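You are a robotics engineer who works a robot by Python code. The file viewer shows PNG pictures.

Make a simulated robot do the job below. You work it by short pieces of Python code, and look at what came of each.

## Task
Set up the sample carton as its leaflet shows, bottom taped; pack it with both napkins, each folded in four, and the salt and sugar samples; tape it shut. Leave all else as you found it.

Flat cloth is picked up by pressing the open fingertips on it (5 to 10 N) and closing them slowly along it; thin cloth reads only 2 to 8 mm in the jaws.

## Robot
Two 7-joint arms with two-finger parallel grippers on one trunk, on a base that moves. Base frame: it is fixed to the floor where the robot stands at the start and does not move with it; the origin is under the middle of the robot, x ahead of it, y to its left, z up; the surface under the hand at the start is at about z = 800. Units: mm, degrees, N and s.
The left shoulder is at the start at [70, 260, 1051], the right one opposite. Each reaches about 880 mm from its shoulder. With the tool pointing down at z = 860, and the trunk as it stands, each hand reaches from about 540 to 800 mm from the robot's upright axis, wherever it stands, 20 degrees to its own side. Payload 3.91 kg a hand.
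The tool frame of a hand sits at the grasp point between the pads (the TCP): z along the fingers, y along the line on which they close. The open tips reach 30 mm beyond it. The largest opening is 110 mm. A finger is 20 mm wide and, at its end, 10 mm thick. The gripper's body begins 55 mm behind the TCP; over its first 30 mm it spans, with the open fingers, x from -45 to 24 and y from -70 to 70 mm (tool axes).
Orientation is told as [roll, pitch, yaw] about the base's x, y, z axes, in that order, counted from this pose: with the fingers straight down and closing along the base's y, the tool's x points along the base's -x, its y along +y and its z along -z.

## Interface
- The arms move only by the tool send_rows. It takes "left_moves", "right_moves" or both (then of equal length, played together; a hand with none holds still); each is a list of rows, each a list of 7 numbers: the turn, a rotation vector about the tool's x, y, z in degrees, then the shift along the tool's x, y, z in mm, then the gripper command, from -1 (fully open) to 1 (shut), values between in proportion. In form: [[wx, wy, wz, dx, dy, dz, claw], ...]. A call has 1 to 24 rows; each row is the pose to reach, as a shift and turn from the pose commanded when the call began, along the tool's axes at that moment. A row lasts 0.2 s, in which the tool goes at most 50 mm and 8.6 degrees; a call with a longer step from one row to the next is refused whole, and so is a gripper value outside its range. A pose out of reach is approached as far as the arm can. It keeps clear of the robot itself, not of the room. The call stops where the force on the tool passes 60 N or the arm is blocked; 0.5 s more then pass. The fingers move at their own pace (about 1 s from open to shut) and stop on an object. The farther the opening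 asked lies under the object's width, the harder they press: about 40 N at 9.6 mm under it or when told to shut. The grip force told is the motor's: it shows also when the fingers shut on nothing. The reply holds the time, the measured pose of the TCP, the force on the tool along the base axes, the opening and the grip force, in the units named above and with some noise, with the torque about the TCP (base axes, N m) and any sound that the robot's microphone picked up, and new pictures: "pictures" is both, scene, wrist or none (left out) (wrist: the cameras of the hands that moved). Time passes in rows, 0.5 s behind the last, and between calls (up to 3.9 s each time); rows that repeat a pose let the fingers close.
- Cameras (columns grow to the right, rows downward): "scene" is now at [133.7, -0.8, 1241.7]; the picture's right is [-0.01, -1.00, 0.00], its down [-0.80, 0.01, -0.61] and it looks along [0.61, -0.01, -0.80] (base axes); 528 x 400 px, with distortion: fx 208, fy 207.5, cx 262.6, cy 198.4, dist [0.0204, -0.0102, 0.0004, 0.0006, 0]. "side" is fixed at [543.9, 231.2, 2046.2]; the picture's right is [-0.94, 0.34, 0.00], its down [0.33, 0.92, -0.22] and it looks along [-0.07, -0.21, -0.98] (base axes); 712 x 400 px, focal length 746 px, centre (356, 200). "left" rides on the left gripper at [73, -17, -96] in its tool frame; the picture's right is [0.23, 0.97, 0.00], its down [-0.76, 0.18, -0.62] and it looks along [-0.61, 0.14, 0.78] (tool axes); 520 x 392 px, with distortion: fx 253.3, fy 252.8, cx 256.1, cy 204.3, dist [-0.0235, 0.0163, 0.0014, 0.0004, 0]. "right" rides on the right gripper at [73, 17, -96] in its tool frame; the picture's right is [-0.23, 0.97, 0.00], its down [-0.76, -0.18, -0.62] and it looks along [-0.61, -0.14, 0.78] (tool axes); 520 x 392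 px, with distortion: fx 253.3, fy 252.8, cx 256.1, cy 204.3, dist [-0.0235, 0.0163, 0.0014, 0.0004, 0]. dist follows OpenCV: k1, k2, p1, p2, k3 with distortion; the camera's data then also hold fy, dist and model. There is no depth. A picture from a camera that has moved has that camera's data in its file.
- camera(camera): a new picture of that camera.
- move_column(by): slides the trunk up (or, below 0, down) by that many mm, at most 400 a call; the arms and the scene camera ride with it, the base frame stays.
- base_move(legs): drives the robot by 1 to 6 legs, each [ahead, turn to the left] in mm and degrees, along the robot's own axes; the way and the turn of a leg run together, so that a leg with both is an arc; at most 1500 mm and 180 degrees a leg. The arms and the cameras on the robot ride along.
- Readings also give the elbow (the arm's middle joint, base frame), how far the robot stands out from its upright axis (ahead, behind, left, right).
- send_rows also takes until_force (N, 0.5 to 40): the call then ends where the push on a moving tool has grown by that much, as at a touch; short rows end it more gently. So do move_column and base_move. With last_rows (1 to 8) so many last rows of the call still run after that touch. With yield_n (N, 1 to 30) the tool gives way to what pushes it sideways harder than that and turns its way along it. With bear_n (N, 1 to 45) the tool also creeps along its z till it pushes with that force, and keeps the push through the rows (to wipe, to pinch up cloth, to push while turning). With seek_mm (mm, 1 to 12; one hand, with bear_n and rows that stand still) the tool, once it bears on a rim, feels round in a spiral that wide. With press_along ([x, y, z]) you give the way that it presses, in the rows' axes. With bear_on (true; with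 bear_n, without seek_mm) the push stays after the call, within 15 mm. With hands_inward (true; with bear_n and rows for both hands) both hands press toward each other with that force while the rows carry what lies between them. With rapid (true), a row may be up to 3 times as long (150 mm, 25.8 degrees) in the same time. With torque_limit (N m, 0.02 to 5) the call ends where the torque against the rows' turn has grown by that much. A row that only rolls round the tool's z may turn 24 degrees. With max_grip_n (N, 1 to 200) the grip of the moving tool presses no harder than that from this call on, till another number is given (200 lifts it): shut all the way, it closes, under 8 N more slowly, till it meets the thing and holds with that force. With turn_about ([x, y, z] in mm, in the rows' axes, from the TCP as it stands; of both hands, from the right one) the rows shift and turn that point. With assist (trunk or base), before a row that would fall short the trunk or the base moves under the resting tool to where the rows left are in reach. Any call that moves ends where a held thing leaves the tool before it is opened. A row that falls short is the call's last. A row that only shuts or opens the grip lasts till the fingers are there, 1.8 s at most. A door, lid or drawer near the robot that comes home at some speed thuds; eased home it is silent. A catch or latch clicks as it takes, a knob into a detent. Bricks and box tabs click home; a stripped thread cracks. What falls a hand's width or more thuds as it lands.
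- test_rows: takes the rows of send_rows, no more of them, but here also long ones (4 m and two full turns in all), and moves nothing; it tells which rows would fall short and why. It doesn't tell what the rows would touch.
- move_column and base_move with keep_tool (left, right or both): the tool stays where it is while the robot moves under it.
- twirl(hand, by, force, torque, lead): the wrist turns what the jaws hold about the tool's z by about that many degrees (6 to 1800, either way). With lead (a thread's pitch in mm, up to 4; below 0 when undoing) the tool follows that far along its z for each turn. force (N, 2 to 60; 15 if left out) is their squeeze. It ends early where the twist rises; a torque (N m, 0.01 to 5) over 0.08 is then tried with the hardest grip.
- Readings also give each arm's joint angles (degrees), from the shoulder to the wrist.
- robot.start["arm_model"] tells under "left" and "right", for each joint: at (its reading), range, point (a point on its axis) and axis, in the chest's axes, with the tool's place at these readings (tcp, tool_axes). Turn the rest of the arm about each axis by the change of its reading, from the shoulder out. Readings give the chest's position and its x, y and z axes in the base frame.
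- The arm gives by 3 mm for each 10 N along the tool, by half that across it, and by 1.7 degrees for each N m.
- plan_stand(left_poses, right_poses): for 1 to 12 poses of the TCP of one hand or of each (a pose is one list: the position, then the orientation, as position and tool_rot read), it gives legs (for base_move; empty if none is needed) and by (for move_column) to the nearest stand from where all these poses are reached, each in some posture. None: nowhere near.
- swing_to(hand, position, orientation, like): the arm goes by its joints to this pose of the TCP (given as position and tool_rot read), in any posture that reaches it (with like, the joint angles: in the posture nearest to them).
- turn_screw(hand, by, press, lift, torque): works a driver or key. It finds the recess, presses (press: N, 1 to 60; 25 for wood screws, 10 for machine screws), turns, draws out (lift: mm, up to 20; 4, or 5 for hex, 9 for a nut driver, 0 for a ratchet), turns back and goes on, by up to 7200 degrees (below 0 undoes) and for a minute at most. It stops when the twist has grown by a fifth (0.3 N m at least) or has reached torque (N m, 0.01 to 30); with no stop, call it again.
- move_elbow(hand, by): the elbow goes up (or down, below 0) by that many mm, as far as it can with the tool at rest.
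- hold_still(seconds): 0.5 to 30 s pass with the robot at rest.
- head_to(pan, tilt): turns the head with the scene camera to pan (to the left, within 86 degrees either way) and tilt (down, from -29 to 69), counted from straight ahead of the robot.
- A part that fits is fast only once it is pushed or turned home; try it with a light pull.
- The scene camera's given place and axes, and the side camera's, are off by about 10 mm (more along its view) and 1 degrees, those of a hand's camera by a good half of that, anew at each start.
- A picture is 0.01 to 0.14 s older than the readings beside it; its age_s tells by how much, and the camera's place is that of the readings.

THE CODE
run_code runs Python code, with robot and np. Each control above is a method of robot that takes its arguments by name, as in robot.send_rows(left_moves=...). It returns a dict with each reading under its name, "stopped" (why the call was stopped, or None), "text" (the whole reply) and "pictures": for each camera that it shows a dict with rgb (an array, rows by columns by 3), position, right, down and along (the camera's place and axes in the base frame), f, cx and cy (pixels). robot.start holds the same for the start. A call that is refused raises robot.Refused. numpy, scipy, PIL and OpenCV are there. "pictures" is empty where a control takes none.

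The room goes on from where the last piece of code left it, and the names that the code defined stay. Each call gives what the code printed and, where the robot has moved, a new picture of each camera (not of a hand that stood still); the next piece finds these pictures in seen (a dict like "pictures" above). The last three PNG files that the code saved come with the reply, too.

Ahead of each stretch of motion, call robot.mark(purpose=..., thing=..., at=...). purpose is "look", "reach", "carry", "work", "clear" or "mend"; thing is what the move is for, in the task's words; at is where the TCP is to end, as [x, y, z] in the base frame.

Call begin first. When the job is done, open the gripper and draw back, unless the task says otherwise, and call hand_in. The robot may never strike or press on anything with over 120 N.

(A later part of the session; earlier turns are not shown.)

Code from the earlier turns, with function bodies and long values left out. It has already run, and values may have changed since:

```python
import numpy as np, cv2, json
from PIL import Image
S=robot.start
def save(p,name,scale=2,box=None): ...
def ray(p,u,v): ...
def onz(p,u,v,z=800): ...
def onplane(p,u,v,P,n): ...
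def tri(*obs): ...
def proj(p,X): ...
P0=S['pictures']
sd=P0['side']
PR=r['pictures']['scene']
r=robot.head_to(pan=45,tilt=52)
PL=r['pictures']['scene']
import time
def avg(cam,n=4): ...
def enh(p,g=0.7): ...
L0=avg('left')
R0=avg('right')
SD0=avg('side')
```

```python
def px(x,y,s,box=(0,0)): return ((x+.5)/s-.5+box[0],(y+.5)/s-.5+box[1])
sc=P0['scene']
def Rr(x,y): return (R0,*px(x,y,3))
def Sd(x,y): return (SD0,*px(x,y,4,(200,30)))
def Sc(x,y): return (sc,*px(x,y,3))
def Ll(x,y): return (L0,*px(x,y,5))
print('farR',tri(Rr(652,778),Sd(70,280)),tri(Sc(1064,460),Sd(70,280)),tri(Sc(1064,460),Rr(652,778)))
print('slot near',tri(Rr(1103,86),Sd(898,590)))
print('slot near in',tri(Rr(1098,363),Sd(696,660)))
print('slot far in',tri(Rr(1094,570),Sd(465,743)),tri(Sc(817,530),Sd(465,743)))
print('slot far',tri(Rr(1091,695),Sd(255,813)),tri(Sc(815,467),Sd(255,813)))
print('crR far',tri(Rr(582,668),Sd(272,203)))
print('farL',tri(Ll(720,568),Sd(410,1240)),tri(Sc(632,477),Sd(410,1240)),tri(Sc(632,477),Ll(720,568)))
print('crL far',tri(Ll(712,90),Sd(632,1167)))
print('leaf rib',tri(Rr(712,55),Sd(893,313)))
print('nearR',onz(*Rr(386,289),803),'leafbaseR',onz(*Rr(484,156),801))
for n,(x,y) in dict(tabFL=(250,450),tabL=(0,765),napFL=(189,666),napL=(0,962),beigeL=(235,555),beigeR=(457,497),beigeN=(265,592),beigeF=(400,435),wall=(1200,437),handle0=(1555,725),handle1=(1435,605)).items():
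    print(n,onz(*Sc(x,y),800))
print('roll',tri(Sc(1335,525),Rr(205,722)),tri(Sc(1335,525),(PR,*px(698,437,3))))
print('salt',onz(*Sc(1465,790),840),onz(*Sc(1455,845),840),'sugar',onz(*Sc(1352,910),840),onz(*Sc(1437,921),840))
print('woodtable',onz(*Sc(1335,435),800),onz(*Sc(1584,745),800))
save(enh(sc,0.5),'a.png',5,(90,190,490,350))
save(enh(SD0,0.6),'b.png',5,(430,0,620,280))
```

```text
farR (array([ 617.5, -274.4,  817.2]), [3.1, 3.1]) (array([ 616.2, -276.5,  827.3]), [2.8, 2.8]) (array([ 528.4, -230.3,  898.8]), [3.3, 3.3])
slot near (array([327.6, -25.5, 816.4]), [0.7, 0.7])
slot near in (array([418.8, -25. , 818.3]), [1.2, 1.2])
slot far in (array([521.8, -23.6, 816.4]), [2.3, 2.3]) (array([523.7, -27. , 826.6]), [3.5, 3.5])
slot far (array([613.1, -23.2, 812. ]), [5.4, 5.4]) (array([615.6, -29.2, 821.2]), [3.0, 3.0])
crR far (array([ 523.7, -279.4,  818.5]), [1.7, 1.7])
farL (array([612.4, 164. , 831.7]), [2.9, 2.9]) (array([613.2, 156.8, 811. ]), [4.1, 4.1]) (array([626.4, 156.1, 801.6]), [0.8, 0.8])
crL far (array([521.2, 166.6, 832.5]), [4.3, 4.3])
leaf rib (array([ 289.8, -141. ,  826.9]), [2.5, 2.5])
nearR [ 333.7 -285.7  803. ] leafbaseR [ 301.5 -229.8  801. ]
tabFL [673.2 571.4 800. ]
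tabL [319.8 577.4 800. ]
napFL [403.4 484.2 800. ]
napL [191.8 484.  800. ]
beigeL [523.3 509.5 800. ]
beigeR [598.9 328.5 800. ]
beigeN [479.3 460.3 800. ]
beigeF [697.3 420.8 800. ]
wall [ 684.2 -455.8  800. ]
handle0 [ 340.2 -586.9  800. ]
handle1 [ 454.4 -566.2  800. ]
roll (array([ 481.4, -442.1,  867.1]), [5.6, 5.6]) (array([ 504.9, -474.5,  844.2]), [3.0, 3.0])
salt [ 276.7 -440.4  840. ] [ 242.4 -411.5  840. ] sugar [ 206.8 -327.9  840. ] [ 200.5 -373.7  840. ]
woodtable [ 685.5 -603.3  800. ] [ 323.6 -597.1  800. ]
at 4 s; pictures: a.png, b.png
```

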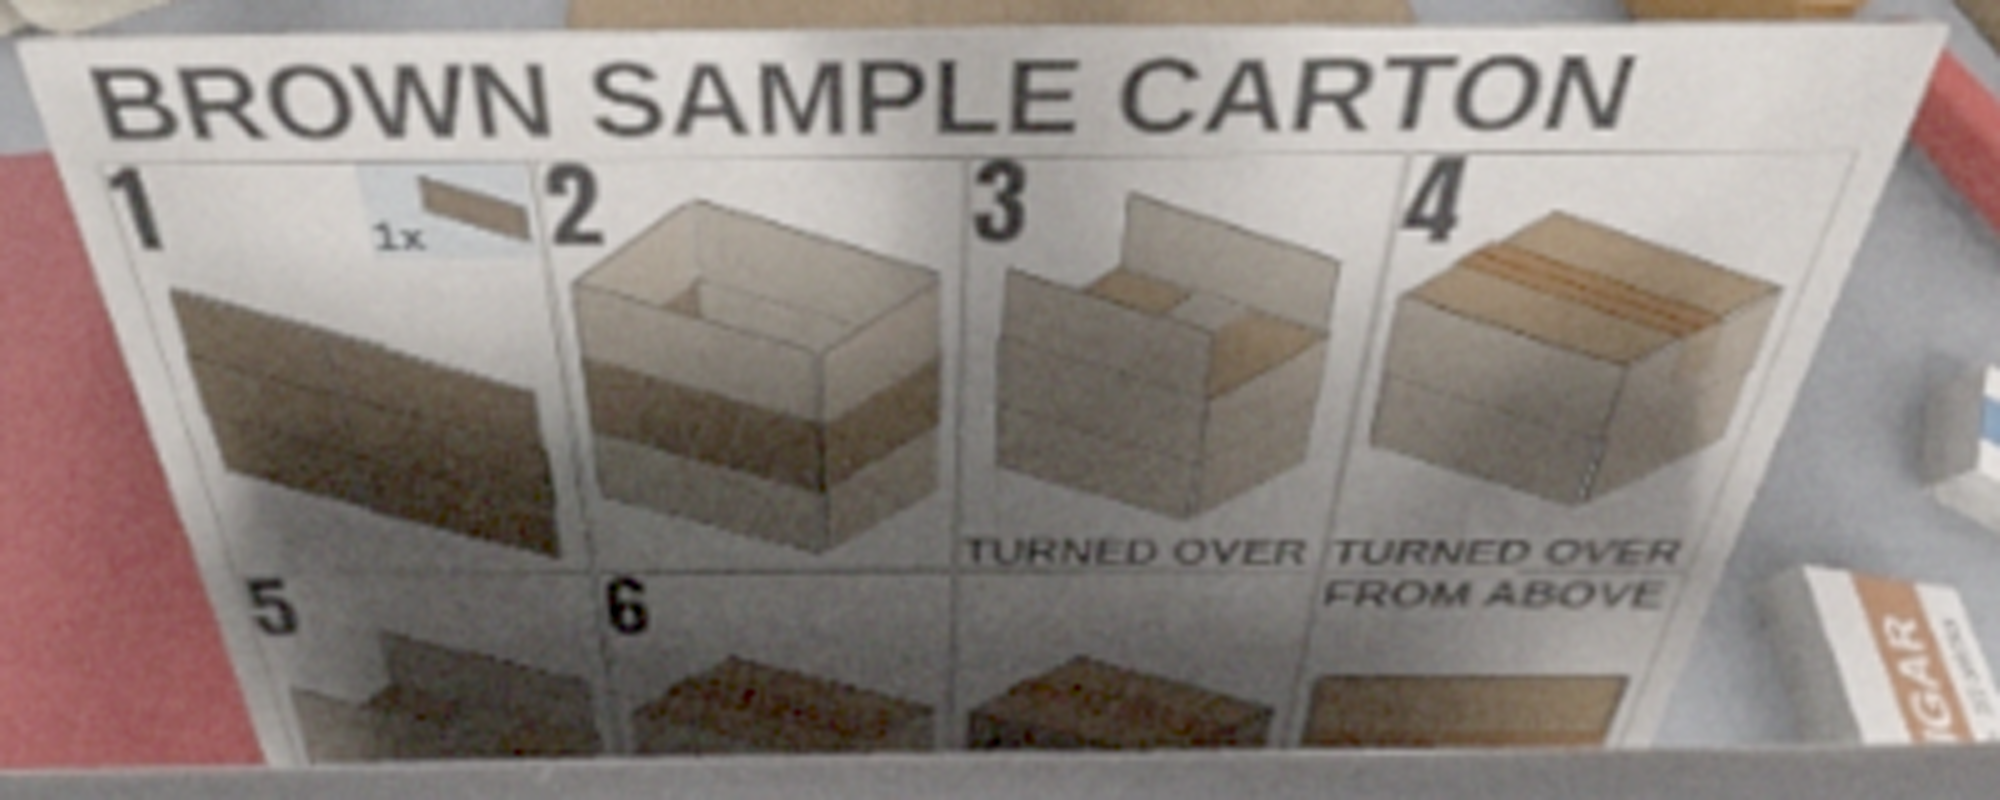

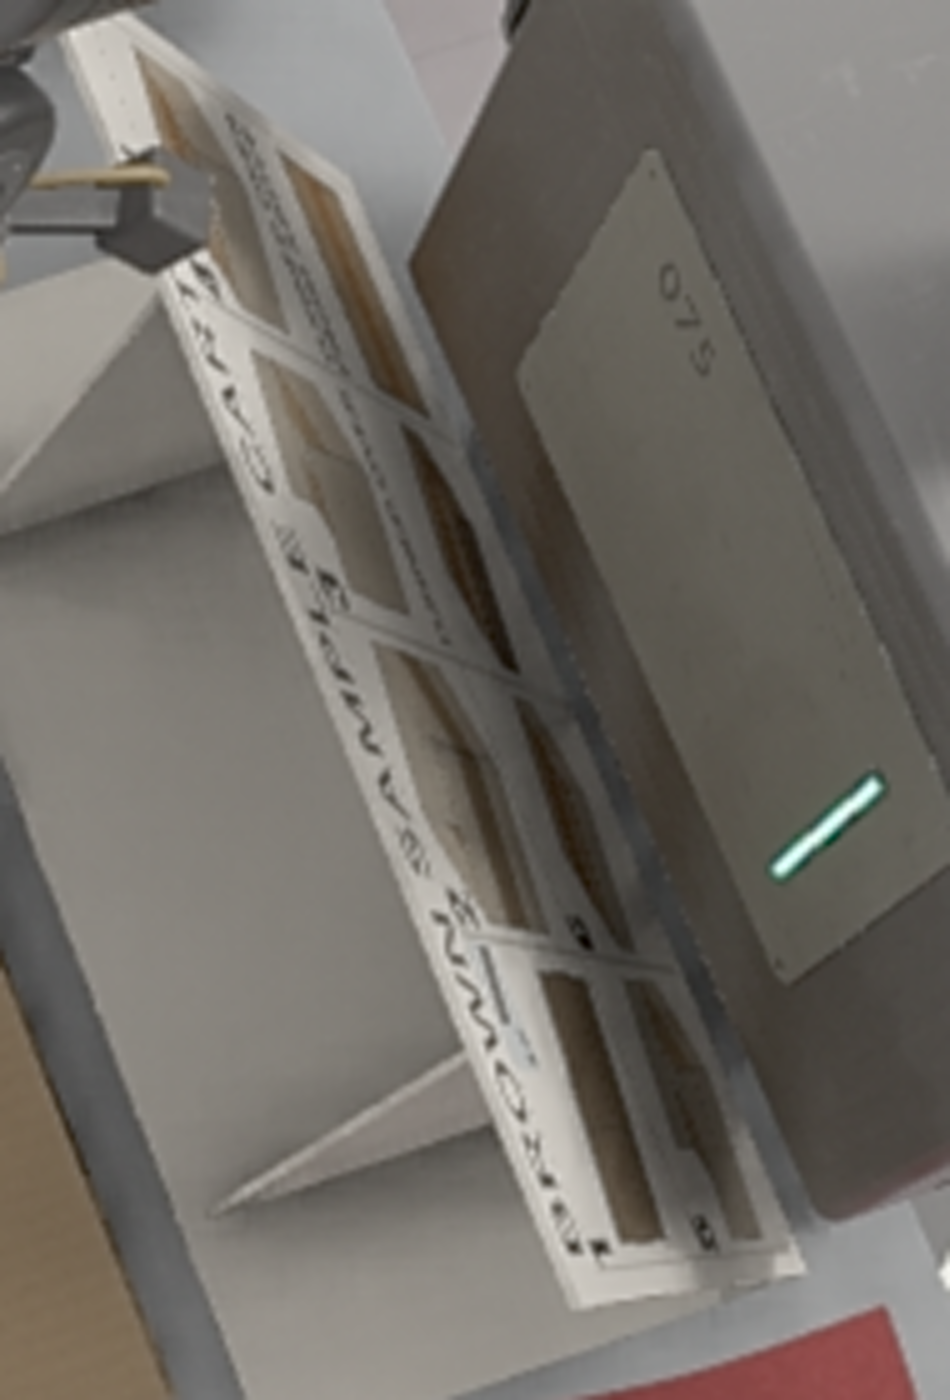

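```python
lib=r'''
import numpy as np
from scipy.spatial.transform import Rotation as Rot, Slerp
from scipy.optimize import least_squares
R00=np.diag([-1.,1,-1])
def rpy2R(r): return Rot.from_euler('xyz',r,degrees=True).as_matrix()@R00
def R2rpy(R): return Rot.from_matrix(R@R00.T).as_euler('xyz',degrees=True)
def unit(v): v=np.array(v,float); return v/np.linalg.norm(v)
def Rzy(z,y):
    z=unit(z); y=np.array(y,float); y=unit(y-z*(y@z)); return np.stack([np.cross(y,z),y,z],1)
def Rzx(z,x):
    z=unit(z); x=np.array(x,float); x=unit(x-z*(x@z)); return np.stack([x,np.cross(z,x),z],1)
def rot(ax,deg): return Rot.from_rotvec(unit(ax)*np.radians(deg)).as_matrix()
def rodr(a,t):
    K=np.array([[0,-a[2],a[1]],[a[2],0,-a[0]],[-a[1],a[0],0]]); return np.eye(3)+np.sin(t)*K+(1-np.cos(t))*K@K
class Arm:
    def __init__(s,m):
        s.q0=np.array(m['at']); s.rng=np.array(m['range']); s.pt=np.array(m['point']); s.ax=np.array([unit(a) for a in m['axis']])
        s.tcp=np.array(m['tcp']); T=np.array(m['tool_axes']); 
        U,_,V=np.linalg.svd(T.T); s.R=U@V
    def fk(s,q):
        R=np.eye(3);t=np.zeros(3);pts=[];axs=[]
        for i in range(7):
            pts.append(R@s.pt[i]+t);axs.append(R@s.ax[i])
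            Ri=rodr(s.ax[i],np.radians(q[i]-s.q0[i])); t=t+R@(s.pt[i]-Ri@s.pt[i]); R=R@Ri
        return R@s.tcp+t,R@s.R,np.array(pts),np.array(axs)
    def ik(s,p,R,q,it=80,marg=3,null=0.0):
        q=np.array(q,float); lo=s.rng[:,0]+marg; hi=s.rng[:,1]-marg; q=np.clip(q,lo,hi)
        for k in range(it):
            P,Rr,pts,axs=s.fk(q)
            e=np.r_[p-P,200*Rot.from_matrix(R@Rr.T).as_rotvec()]
            if np.linalg.norm(e)<0.2: break
            J=np.vstack([np.cross(axs,P-pts).T,200*axs.T]); w=np.ones(7)
            for _ in range(4):
                Jw=J*w; dq=np.degrees(w*(Jw.T@np.linalg.solve(Jw@Jw.T+100*np.eye(6),e)))
                bad=((q<=lo+1e-6)&(dq<0))|((q>=hi-1e-6)&(dq>0))
                if not (bad&(w>0)).any(): break
                w[bad]=0
            m=np.abs(dq).max()
            if m>15: dq*=15/m
            q=np.clip(q+dq,lo,hi)
        return q,np.linalg.norm(e)
'''
exec(lib)
AM={h:Arm(S['arm_model'][h]) for h in('left','right')}
for h in AM:
    a=AM[h]; print(h,[round(float(np.linalg.norm(a.pt[i+1]-a.pt[i])),1) for i in range(6)])
    P,R,pts,axs=a.fk(np.zeros(7)); print(P,R.round(2).tolist(),pts.tolist() if 0 else pts,axs.round(2).tolist())
rng=np.random.default_rng(0)
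def sols(h,p,R,chest,n=30,head=0):
    a=AM[h]; Rc=rot([0,0,1],head); out=[]
    for i in range(n):
        q,e=a.ik(Rc.T@(np.array(p,float)-chest),Rc.T@R,rng.uniform(a.rng[:,0],a.rng[:,1]))
        if e<1: out.append(q)
    return out
def margin(h,q): a=AM[h]; return np.minimum(q-a.rng[:,0],a.rng[:,1]-q).min()
for cz in (1050,1200,1350):
  for cx in (0,-150):
    for nm,p,R in [('down',[470,-300,830],rpy2R([0,0,0])),('inward',[480,-158,950],Rzx([0,1,0],[0,0,1])),('45',[470,-300,830],Rzx([0,1,-1],[-1,0,0]))]:
        o=sols('right',p,R,np.array([cx,0,cz]),20)
        o.sort(key=lambda q:-margin('right',q))
        print(cz,cx,nm,len(o),[q.round(0) for q in o[:2]])
```

```text
left [72.3, 113.5, 266.7, 234.1, 77.5, 55.0]
[  69.7  260.1 -877.9] [[-1.0, -0.0, 0.0], [-0.0, 1.0, -0.0], [-0.0, -0.0, -1.0]] [[  69.8  187.8    0.1]
 [  69.8  260.1    0.1]
 [  69.7  260.1 -113.4]
 [ 100.8  260.  -378.3]
 [  69.7  260.1 -610.4]
 [  69.8  260.  -687.9]
 [  69.7  260.1 -742.9]] [[0.0, -1.0, 0.0], [1.0, 0.0, 0.0], [-0.0, 0.0, 1.0], [-0.0, -1.0, 0.0], [1.0, -0.0, 0.0], [-0.0, -1.0, 0.0], [-0.0, 0.0, 1.0]]
right [72.4, 113.5, 266.7, 234.1, 77.5, 55.0]
[  69.7 -260.3 -877.9] [[-1.0, 0.0, 0.0], [0.0, 1.0, -0.0], [-0.0, -0.0, -1.0]] [[  69.8 -187.8    0.1]
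 [  69.8 -260.2    0.1]
 [  69.7 -260.2 -113.4]
 [ 100.7 -260.2 -378.3]
 [  69.7 -260.3 -610.3]
 [  69.7 -260.4 -687.9]
 [  69.7 -260.3 -742.9]] [[0.0, -1.0, 0.0], [-1.0, 0.0, -0.0], [0.0, -0.0, -1.0], [-0.0, -1.0, 0.0], [-1.0, 0.0, -0.0], [-0.0, -1.0, 0.0], [0.0, -0.0, -1.0]]
1050 0 down 4 [array([-55., 144.,  43., 118., -56.,  14., 165.]), array([-55., 144.,  43., 118., -56.,  14., 165.])]
1050 0 inward 5 [array([  48.,   54.,  -43.,  113.,  -32.,   36., -112.]), array([  48.,   54.,  -44.,  113.,  -31.,   36., -112.])]
1050 0 45 9 [array([  99.,   66., -108.,  109.,  -46.,   32.,  143.]), array([ 86.,  67., -88., 109., -56.,  30., 140.])]
1050 -150 down 4 [array([ 110.,   26., -124.,   75.,  -70.,   23.,  138.]), array([ 109.,  -18.,  121.,   75.,   70.,   23., -147.])]
1050 -150 inward 12 [array([  72.,   42.,  -70.,   76.,  -26.,   54., -116.]), array([ 83.,  43., -98.,  78.,  10.,  55., -94.])]
1050 -150 45 2 [array([ 83.,  41., -76.,  58., -81.,  34., 110.]), array([ 83.,  41., -76.,  58., -81.,  34., 110.])]
1200 0 down 4 [array([  95.,   40., -122.,  109.,  -62.,   -5.,  157.]), array([ 101.,   36., -133.,  110.,  -53.,   -3.,  159.])]
1200 0 inward 11 [array([  47.,   53.,  -70.,  101.,  -16.,   43., -128.]), array([  55.,   54.,  -84.,  101.,   -5.,   44., -123.])]
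1200 0 45 5 [array([ 49.,  58., -61.,  95., -62.,  19., 119.]), array([ 42.,  55., -47.,  93., -71.,  15., 116.])]
1200 -150 down 5 [array([  89.,   26., -113.,   65.,  -68.,    9.,  131.]), array([  95.,  -15.,  131.,   70.,   54.,   18., -149.])]
1200 -150 inward 2 [array([  71.,   32., -115.,   56.,   47.,   61.,  -80.]), array([  61.,   30.,  -60.,   51.,  -58.,   59., -157.])]
1200 -150 45 4 [array([  79.,   38., -107.,   55.,  -45.,   47.,  119.]), array([ 72.,  33., -84.,  41., -71.,  38.,  97.])]
1350 0 down 5 [array([ 60.,  39., -93.,  87., -66., -22., 134.]), array([  10.,    1.,    7.,   93.,   -2., -103.,   -4.])]
1350 0 inward 6 [array([  54.,   41., -112.,   75.,   30.,   54., -116.]), array([  44.,   43.,  -85.,   77.,   -6.,   56., -138.])]
1350 0 45 3 [array([ 50.,  49., -87.,  72., -41.,  27., 109.]), array([ 40.,  46., -65.,  68., -57.,  20.,  99.])]
1350 -150 down 9 [array([ 36.,   1.,   2.,  53.,  16., -88., -19.]), array([ 37.,  -0.,   2.,  50.,  27., -87., -28.])]
1350 -150 inward 0 []
1350 -150 45 0 []
at 4 s; pictures: none, as the robot has not moved
```

```python
ST={}
CMD={}
GRIP={'left':-1.,'right':-1.}
def upd(r):
    for k,v in r.items():
        if k not in('pictures','text'): ST[k]=v
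    return r
upd(S)
def meas(h): return np.array(ST[h+'_position'],float),rpy2R(ST[h+'_tool_rot'])
def sync(hs=('left','right')):
    for h in hs: CMD[h]=meas(h)
def brief(r=None,hs=('left','right')):
    if r is not None: print('stopped:',r.get('stopped'),'| clock',r.get('clock'), {k:v for k,v in r.items() if k not in S and k!='text'})
    for h in hs:
        print(h[0].upper(),ST[h+'_position'],ST[h+'_tool_rot'],'F',ST[h+'_wrist_force'],'M',ST[h+'_moment'],'w',ST[h+'_gripper_width'],ST[h+'_finger_force'],'q',np.round(ST[h+'_joint angles']).astype(int).tolist(),'el',ST[h+'_elbow'])
robot.mark(purpose="reach",thing="sample carton",at=[359.5,-141.7,1241])
r=upd(robot.move_column(by=230)); brief(r); print(r['text'])
robot.mark(purpose="look",thing="sample carton",at=ST['right_position'])
r=upd(robot.head_to(pan=0,tilt=64)); sync()
SC1=avg('scene');R1=avg('right');L1=avg('left');SD1=avg('side')
save(enh(SC1),'a.png',3);save(enh(R1),'b.png',3);save(enh(L1),'c.png',3)
```

```text
stopped: None | clock 7.2 {}
L [566.1, 283.7, 1247.0] [-0.1, 0.0, 0.0] F [-0.1, 0.1, 0.4] M [-0.02, -0.02, 0.01] w 110.1 0.1 q [135, 23, -132, 85, -74, 42, 142] el [336.0, 388.0, 1520.0]
R [359.9, -141.8, 1240.6] [0.0, 0.0, 0.1] F [0.2, 0.1, 0.1] M [-0.01, 0.03, -0.02] w 110.1 0.1 q [130, 25, -89, 131, -77, 39, -159] el [342.0, -391.0, 1512.0]
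clock: 7.2
left_position: [566.1, 283.7, 1247.0]
left_tool_rot: [-0.1, 0.0, 0.0]
left_wrist_force: [-0.1, 0.1, 0.4]
left_moment: [-0.02, -0.02, 0.01]
left_gripper_width: 110.1
left_finger_force: 0.1
left_joint angles: [135.3, 23.3, -131.6, 84.8, -74.3, 42.4, 142.1]
left_elbow: [336.0, 388.0, 1520.0]
right_position: [359.9, -141.8, 1240.6]
right_tool_rot: [0.0, 0.0, 0.1]
right_wrist_force: [0.2, 0.1, 0.1]
right_moment: [-0.01, 0.03, -0.02]
right_gripper_width: 110.1
right_finger_force: 0.1
right_joint angles: [130.3, 24.8, -89.3, 130.8, -77.2, 38.9, -159.3]
right_elbow: [342.0, -391.0, 1512.0]
trunk travel left (down, up): [-791.0, 149.0]
robot x, y, heading: [2.2, -6.1, 0.1]
stands out: [620.0, 280.0, 470.0, 450.0]
chest position: [0.5, 0.0, 1280.7]
chest axes: [[1.0, 0.0001, -0.0003], [-0.0001, 1.0, 0.0], [0.0003, 0.0, 1.0]]
head pan, tilt: [45.0, 52.0]
at 9 s; pictures: scene, right, left, side, a.png, b.png, c.png
```

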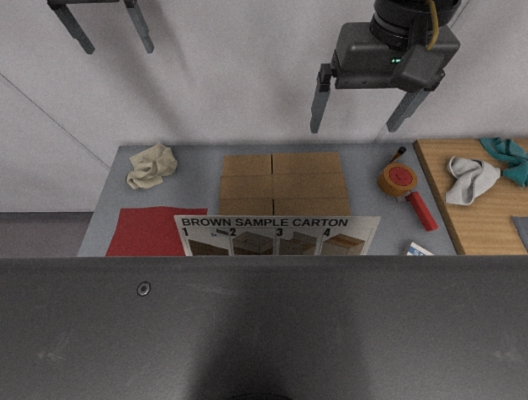

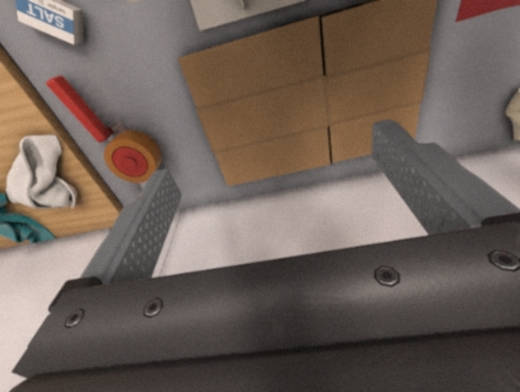

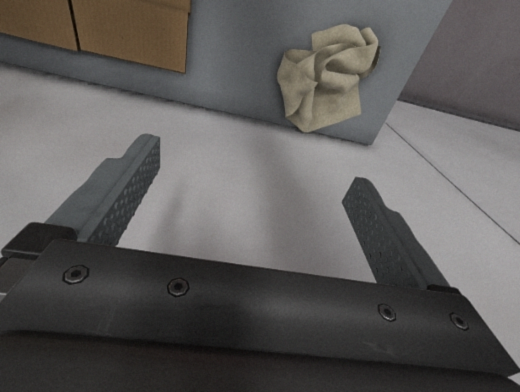

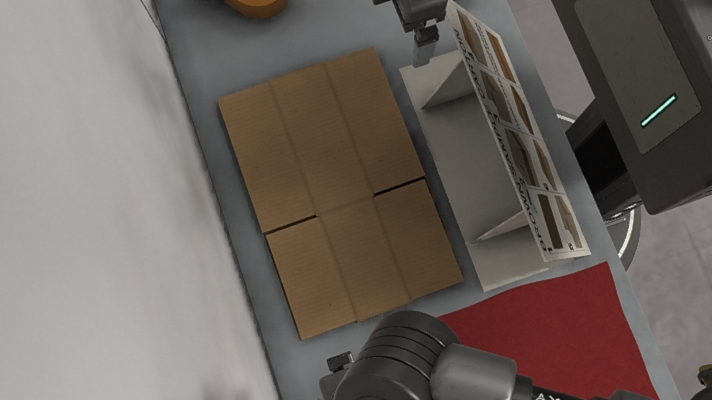

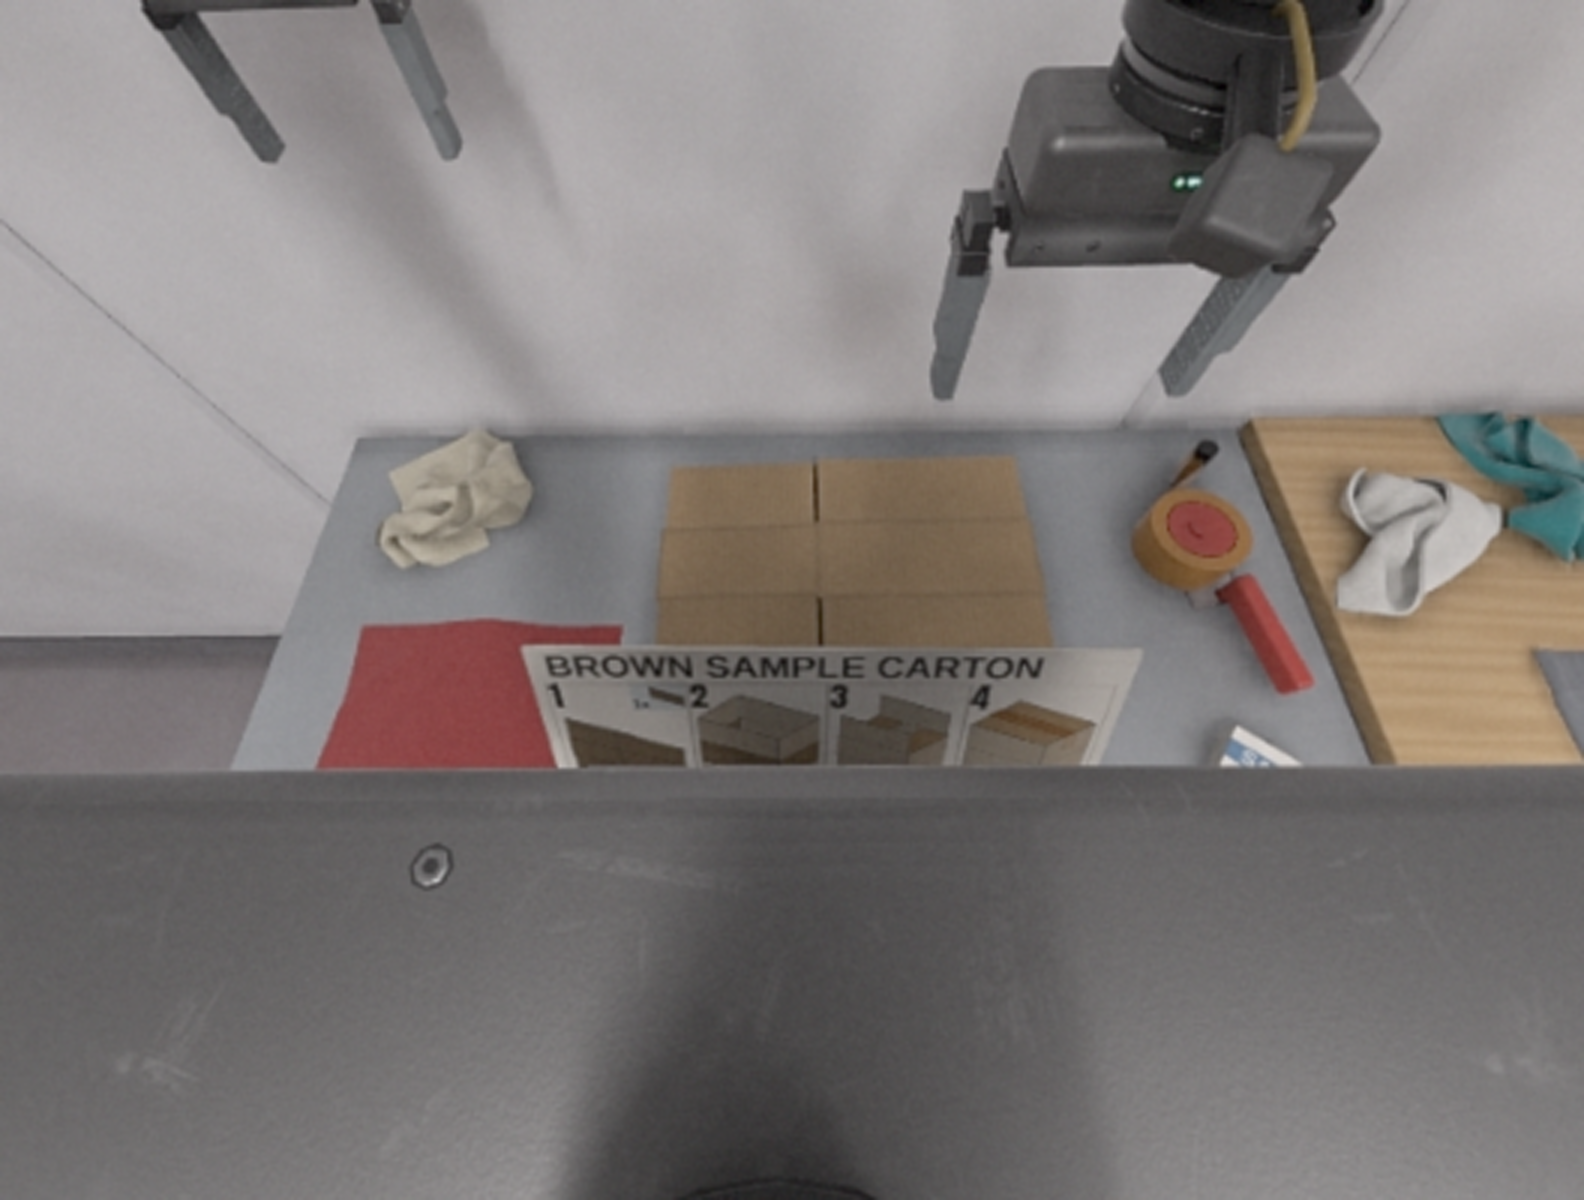

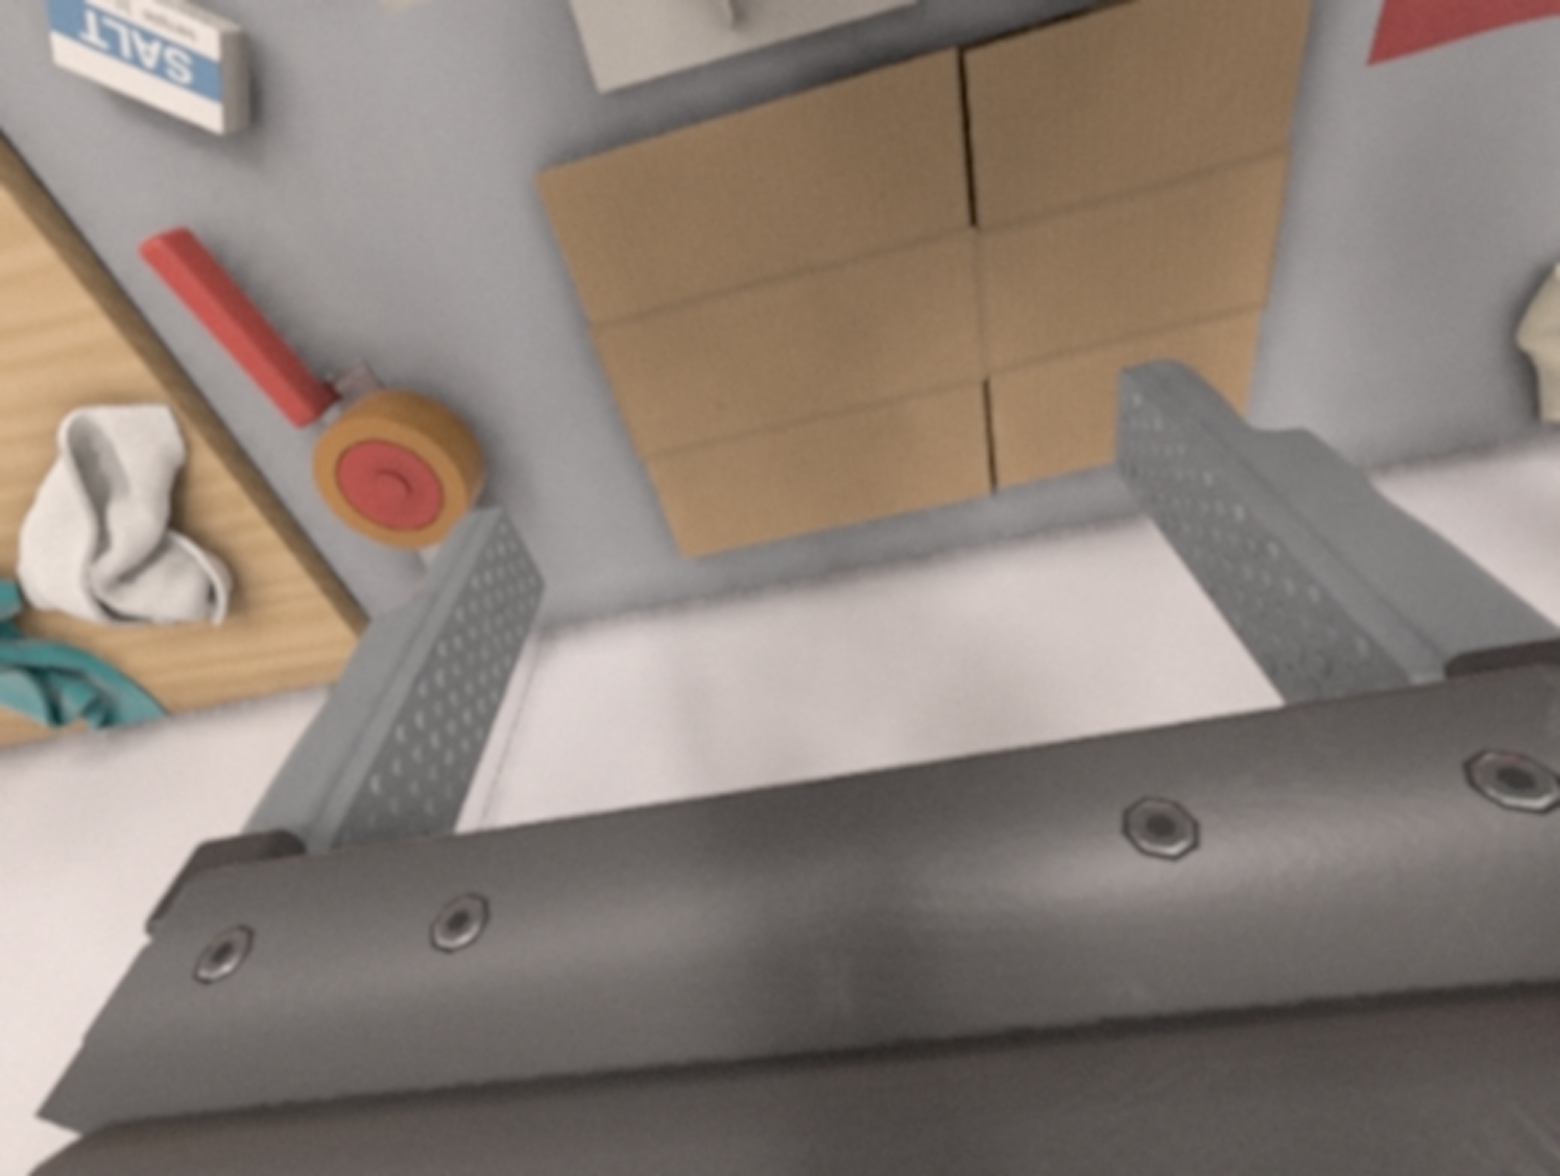

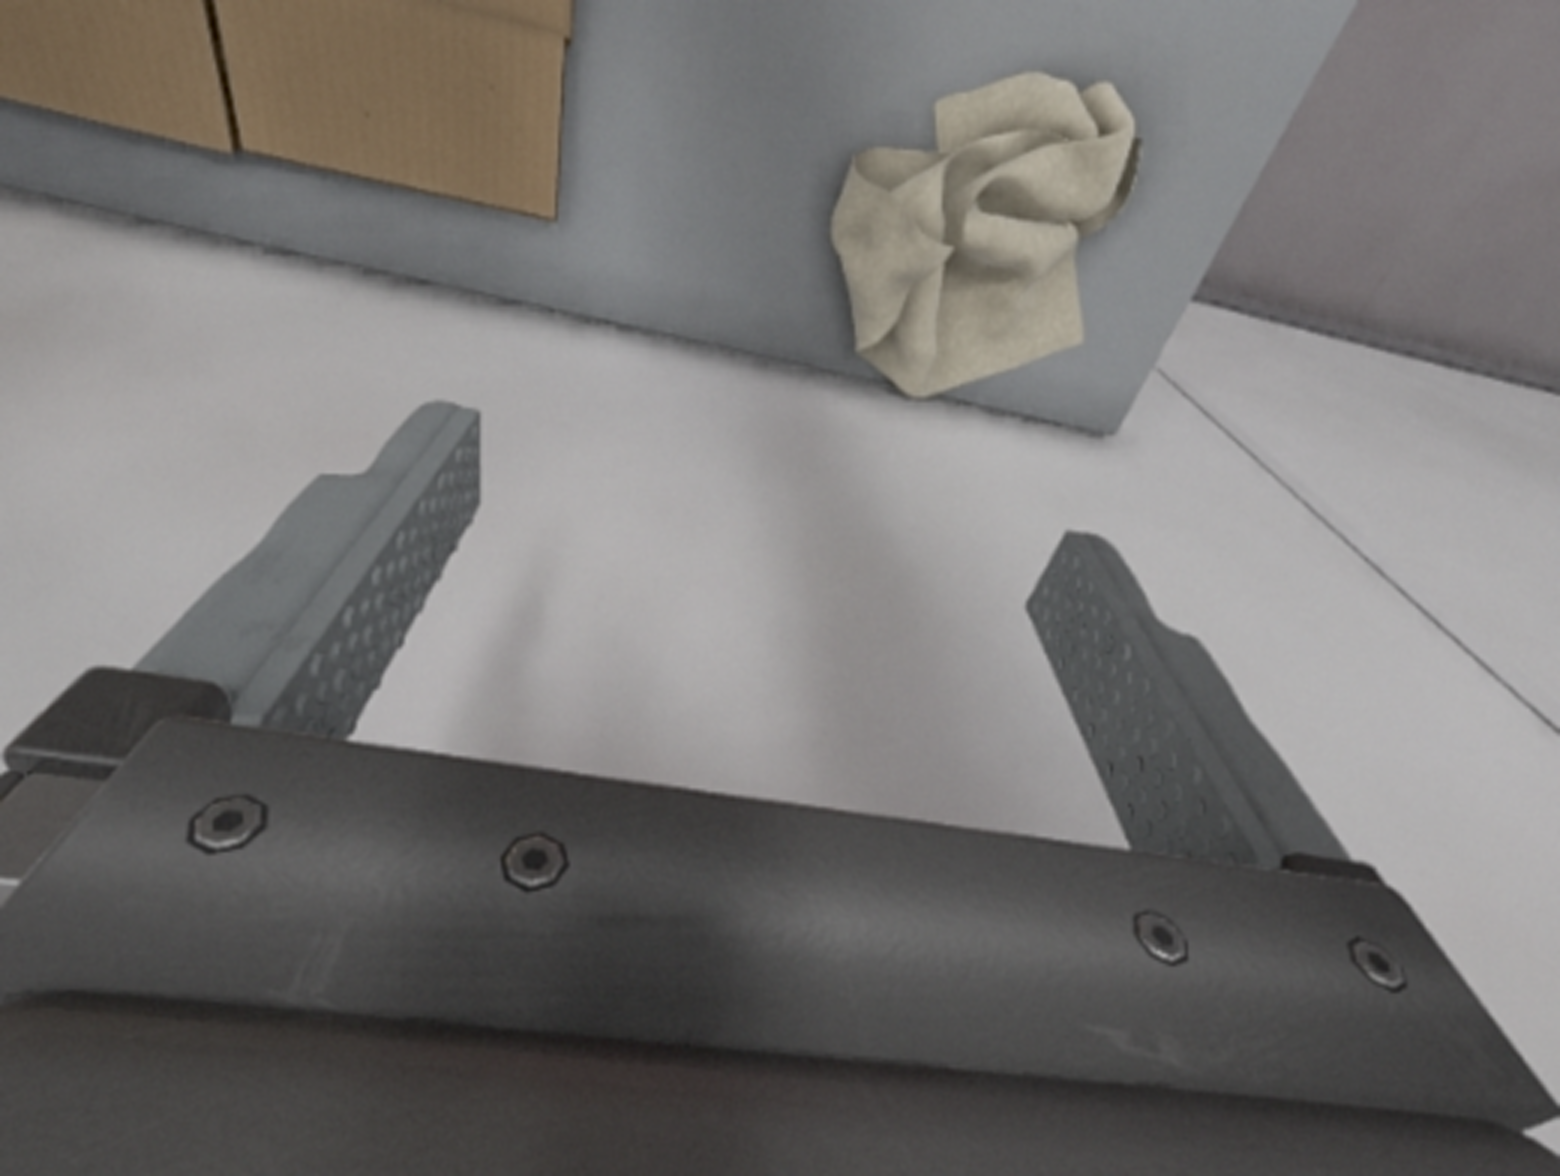

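```python
SC1=avg('scene',12)
def tile(ims):
    h=max(i.shape[0] for i in ims); return np.hstack([np.pad(i,((0,h-i.shape[0]),(0,0),(0,0))) for i in ims])
def crop(p,box,s,g=0.7):
    im=enh(p,g)[box[1]:box[3],box[0]:box[2]]
    return np.clip(cv2.resize(im.astype(np.float32),None,fx=s,fy=s,interpolation=cv2.INTER_CUBIC),0,255).astype(np.uint8)
def sv(im,n): Image.fromarray(im).save(n)
sv(tile([crop(SC1,(370,138,445,238),10),crop(PR,(205,115,300,180),10)]),'a.png')
sv(tile([crop(sc,(400,130,528,255),8),crop(R1,(40,65,170,205),7)]),'b.png')
```

```text
at 9 s; pictures: a.png, b.png
```

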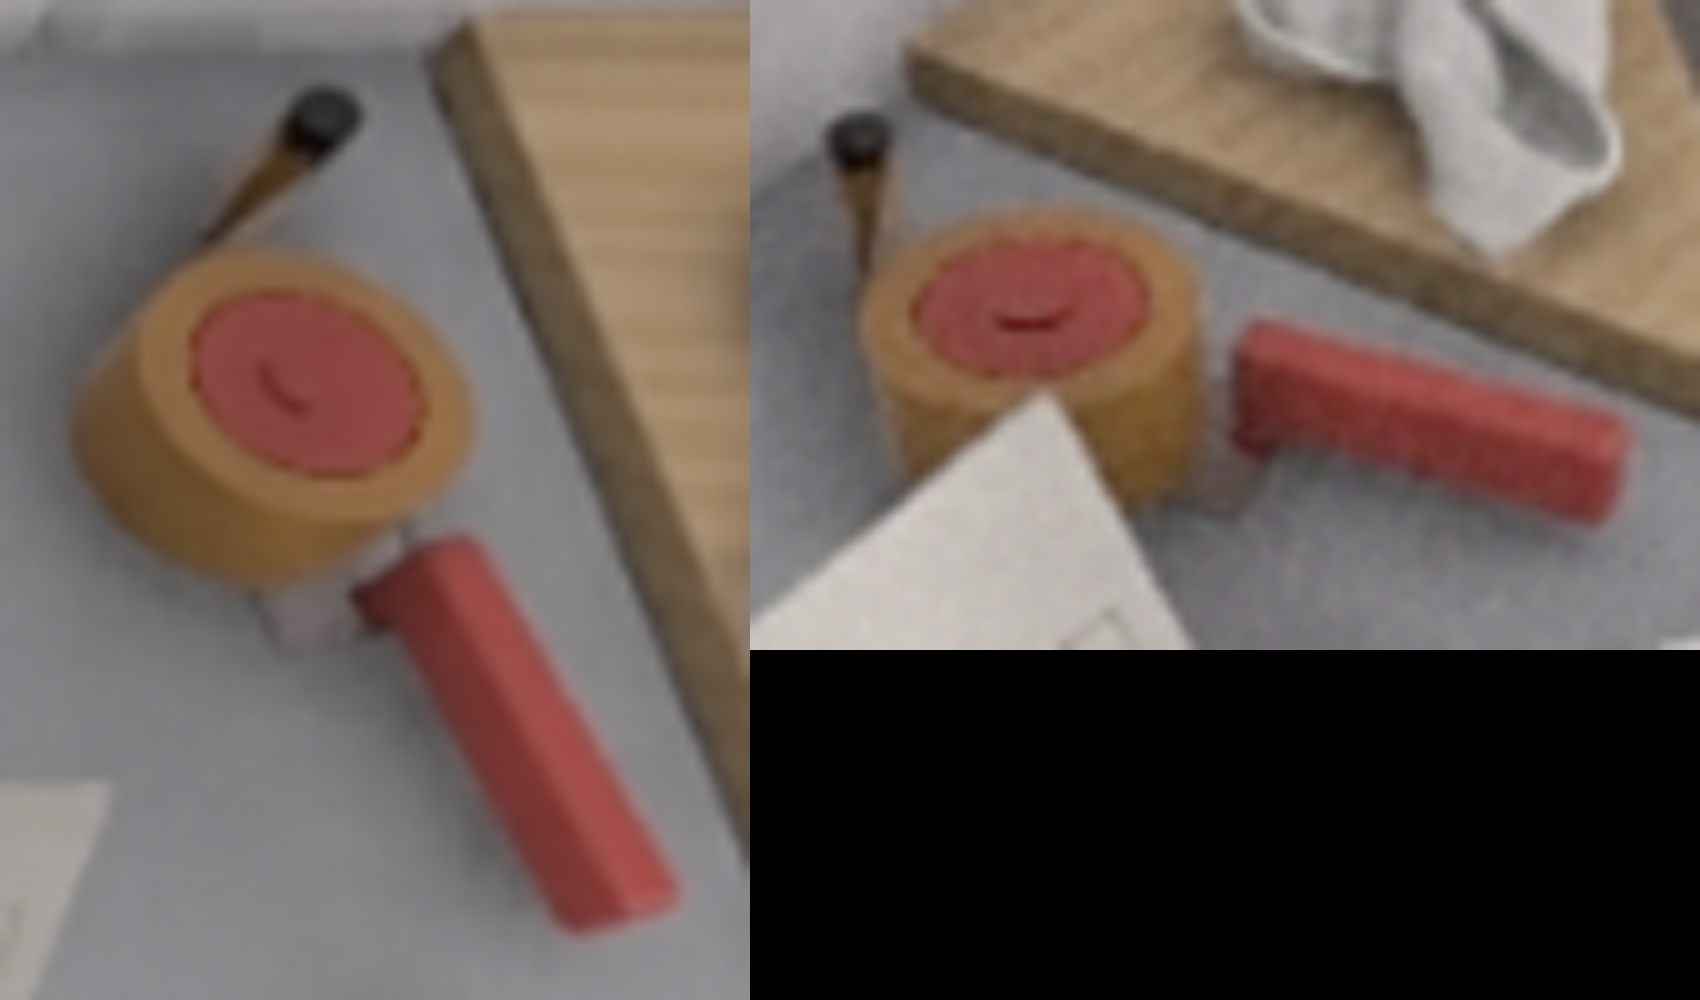

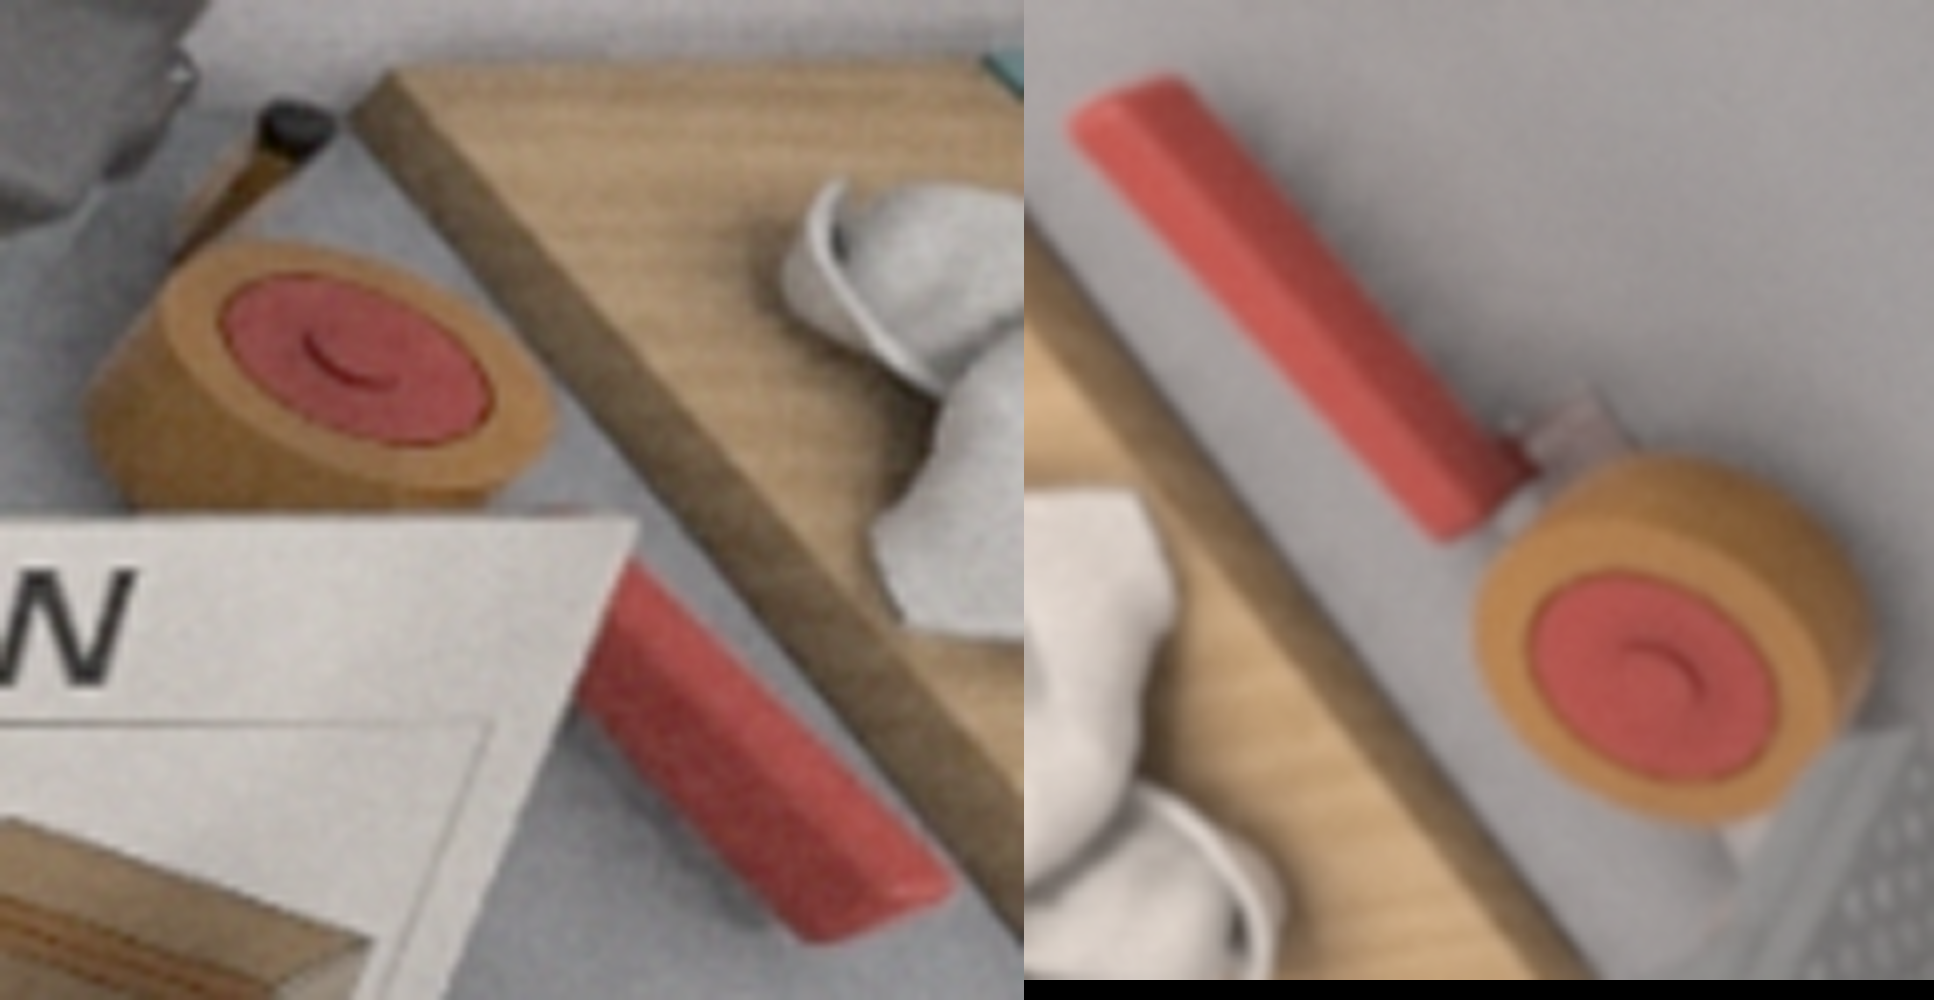

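```python
def tp(h,v,pose=None):
    p,R=pose or meas(h); return p+R@np.array(v,float)
for h,c in(('left',L1),('right',R1)):
    for v in [(10,-55,30),(-10,-55,30),(10,55,30),(-10,55,30)]:
        print(h,v,(proj(c,tp(h,v))[0]+.5)*3)
OBS=[] # (cam kind, picture, name, u, v)
def ob(kind,p,s,box,**kw):
    for n,(x,y) in kw.items(): OBS.append((kind,p,n,*px(x,y,s,box)))
ob('right',R0,3,(0,0),nearR=(386,289),farR=(652,778),slotN=(1104,86),slotNi=(1098,363),slotFi=(1094,570),slotF=(1092,696),leafbR=(484,156),rib=(712,55),hub=(205,720))
ob('right',R1,3,(0,0),nearR=(537,175),farR=(688,558),slotN=(962,47),slotNi=(975,226),slotFi=(986,379),slotF=(995,491),leafbR=(602,93),rib=(733,24),napFR=(1368,65),hub=(392,485),crLn=(1290,153),crLf=(1267,303))
ob('left',L0,5,(0,0),farL=(720,568),crLf=(714,92))
ob('left',L0,1,(0,0),tabFL=(422,207))
ob('left',L1,3,(0,0),farL=(555,218),crLf=(569,38),slotF=(237,152),tabFL=(1113,433))
ob('side',SD0,4,(200,30),farR=(70,280),slotN=(898,590),slotNi=(696,660),slotFi=(465,743),slotF=(258,815),farL=(410,1240),crLf=(632,1167),crLn=(852,1083),rib=(893,313),napFR=(949,1150),nearL=(1057,1000),leafbL=(1138,1047))
ob('side',SD1,1,(0,0),nearR=(373.5,47),leafbR=(399.5,69))
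ob('side',SD0,5,(430,0),leafTL=(572,1310),leafTR=(63,35))
ob('scene',sc,3,(0,0),farR=(1064,460),slotFi=(817,530),slotF=(815,467),farL=(632,477),tabFL=(250,450),napFL=(189,666),leafTL=(279,594),leafTR=(1439,583),hub=(1335,522))
ob('scene',SC1,3,(0,0),farR=(1015,457),slotFi=(816,521),slotF=(815,461),slotNi=(820,598),farL=(671,467),tabFL=(358,439),napFL=(362,626),napFR=(623,626),leafTL=(522,646),leafTR=(1143,650),hub=(1203,527),crLf=(663,529),crLn=(657,599))
ob('scene',PL,3,(0,0),tabFL=(815,341),napFL=(695,470),leafTL=(845,477),farL=(1088,520),slotF=(1299,624),slotFi=(1262,690))
ob('scene',PR,3,(0,0),leafTR=(705,463),farR=(496,510),slotF=(245,685),slotFi=(300,744),hub=(699,435))
KNOWN={}
for h,c,pp in(('left',L1,[(480,410),(480,503),(1069,532),(1026,606)]),('right',R1,[(497,510),(545,587),(1119,372),(1117,465)])):
    for i,v in enumerate([(10,-55,30),(-10,-55,30),(10,55,30),(-10,55,30)]):
        n=f'{h}tip{i}';KNOWN[n]=tp(h,v); ob(h,c,3,(0,0),**{n:pp[i]})
CAL={k:np.zeros(6) for k in('scene','side','left','right')}
def corr(p,kind,c=None):
    c=CAL[kind] if c is None else c
    M=np.stack([p['right'],p['down'],p['along']],1); U,_,V=np.linalg.svd(M); M=U@V
    q=dict(p); q['position']=np.array(p['position'])+M@c[:3]; M2=M@Rot.from_rotvec(np.radians(c[3:])).as_matrix()
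    q['right'],q['down'],q['along']=M2.T; return q
ZK={'tabFL':800,'napFL':801.5,'napFR':801.5,'leafbR':802,'leafbL':802}
def bundle():
    names=sorted({o[2] for o in OBS}-set(KNOWN)); kinds=list(CAL)
    X0=[]
    for n in names:
        oo=[(o[1],o[3],o[4]) for o in OBS if o[2]==n]
        X0.append(tri(*oo)[0] if len(oo)>1 else onz(*oo[0],805))
    def res(x,show=False):
        C={k:x[6*i:6*i+6] for i,k in enumerate(kinds)}; X=dict(zip(names,x[24:].reshape(-1,3))); X.update(KNOWN); r=[]
        cache={}
        for k,p,n,u,v in OBS:
            if id(p) not in cache: cache[id(p)]=corr(p,k,C[k])
            e=proj(cache[id(p)],X[n])[0]-[u,v]; r+=list(e/(1.2 if n in KNOWN else 0.5))
            if show and np.linalg.norm(e)>1.2: print(k,n,e)
        for k in kinds:
            s=1 if k in('scene','side') else .55
            r+=list(C[k][:3]/(np.array([6,6,10])*s))+list(C[k][3:]/(0.7*s))
        for n in names:
            if n in ZK: r.append((X[n][2]-ZK[n])/2)
            elif sum(o[2]==n for o in OBS)<2: r.append((X[n][2]-805)/10)
        return np.array(r)
    o=least_squares(res,np.r_[np.zeros(24),np.ravel(X0)],loss='soft_l1')
    res(o.x,True)
    for i,k in enumerate(kinds): CAL[k]=o.x[6*i:6*i+6]; print(k,np.round(CAL[k],2).tolist())
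    return dict(zip(names,o.x[24:].reshape(-1,3)))
XP=bundle()
for n,v in XP.items(): print(n,v)
```

```text
left (10, -55, 30) [473.4 397.8]
left (-10, -55, 30) [474.  496.1]
left (10, 55, 30) [1057.2  522.1]
left (-10, 55, 30) [1013.7  601.5]
right (10, -55, 30) [475.2 523.8]
right (-10, -55, 30) [518.9 603.3]
right (10, 55, 30) [1059.3  401.4]
right (-10, 55, 30) [1059.   499.6]
right slotF [-1.6  0.9]
right hub [0.3 1.2]
right rib [1.4 1.6]
right crLn [ 0.2 -1.5]
side crLn [-2.4 -0. ]
side leafTR [ -0.3 -14.2]
scene leafTR [-1.7  1. ]
scene leafTR [-1.4  0.3]
left lefttip1 [-0.3  1.9]
left lefttip3 [-0.4  1.2]
right righttip0 [ 2.2 -1.7]
right righttip2 [-0.2 -1.8]
right righttip3 [-1.   2.3]
scene [2.15, 5.6, -5.49, 0.06, -0.37, 0.64]
side [-4.82, -1.51, -12.17, 0.02, -0.33, -0.28]
left [-2.8, -2.29, 1.72, -0.0, 0.3, 0.53]
right [-6.22, 1.51, 5.8, -0.74, -0.64, 0.62]
crLf [527.2 159.  800.6]
crLn [432.3 156.1 803.2]
farL [623.4 156.9 801.8]
farR [ 631.8 -290.1  806.7]
hub [ 487.7 -460.2  855.8]
leafTL [ 269.   183.2 1062.6]
leafTR [ 259.1 -229.  1068.4]
leafbL [310.1 183.3 802. ]
leafbR [ 306.7 -237.1  802.5]
napFL [402.1 493.7 800.9]
napFR [400.7 195.5 796.2]
nearL [335.5 153.7 805. ]
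nearR [ 336.7 -290.   809.6]
rib [ 297.3 -151.8  815.6]
slotF [627.4 -32.4 805.5]
slotFi [533.7 -32.1 809.1]
slotN [335.7 -33.3 810.3]
slotNi [428.8 -33.1 810.5]
tabFL [680.1 582.9 799.7]
at 9 s; pictures: none, as the robot has not moved
```

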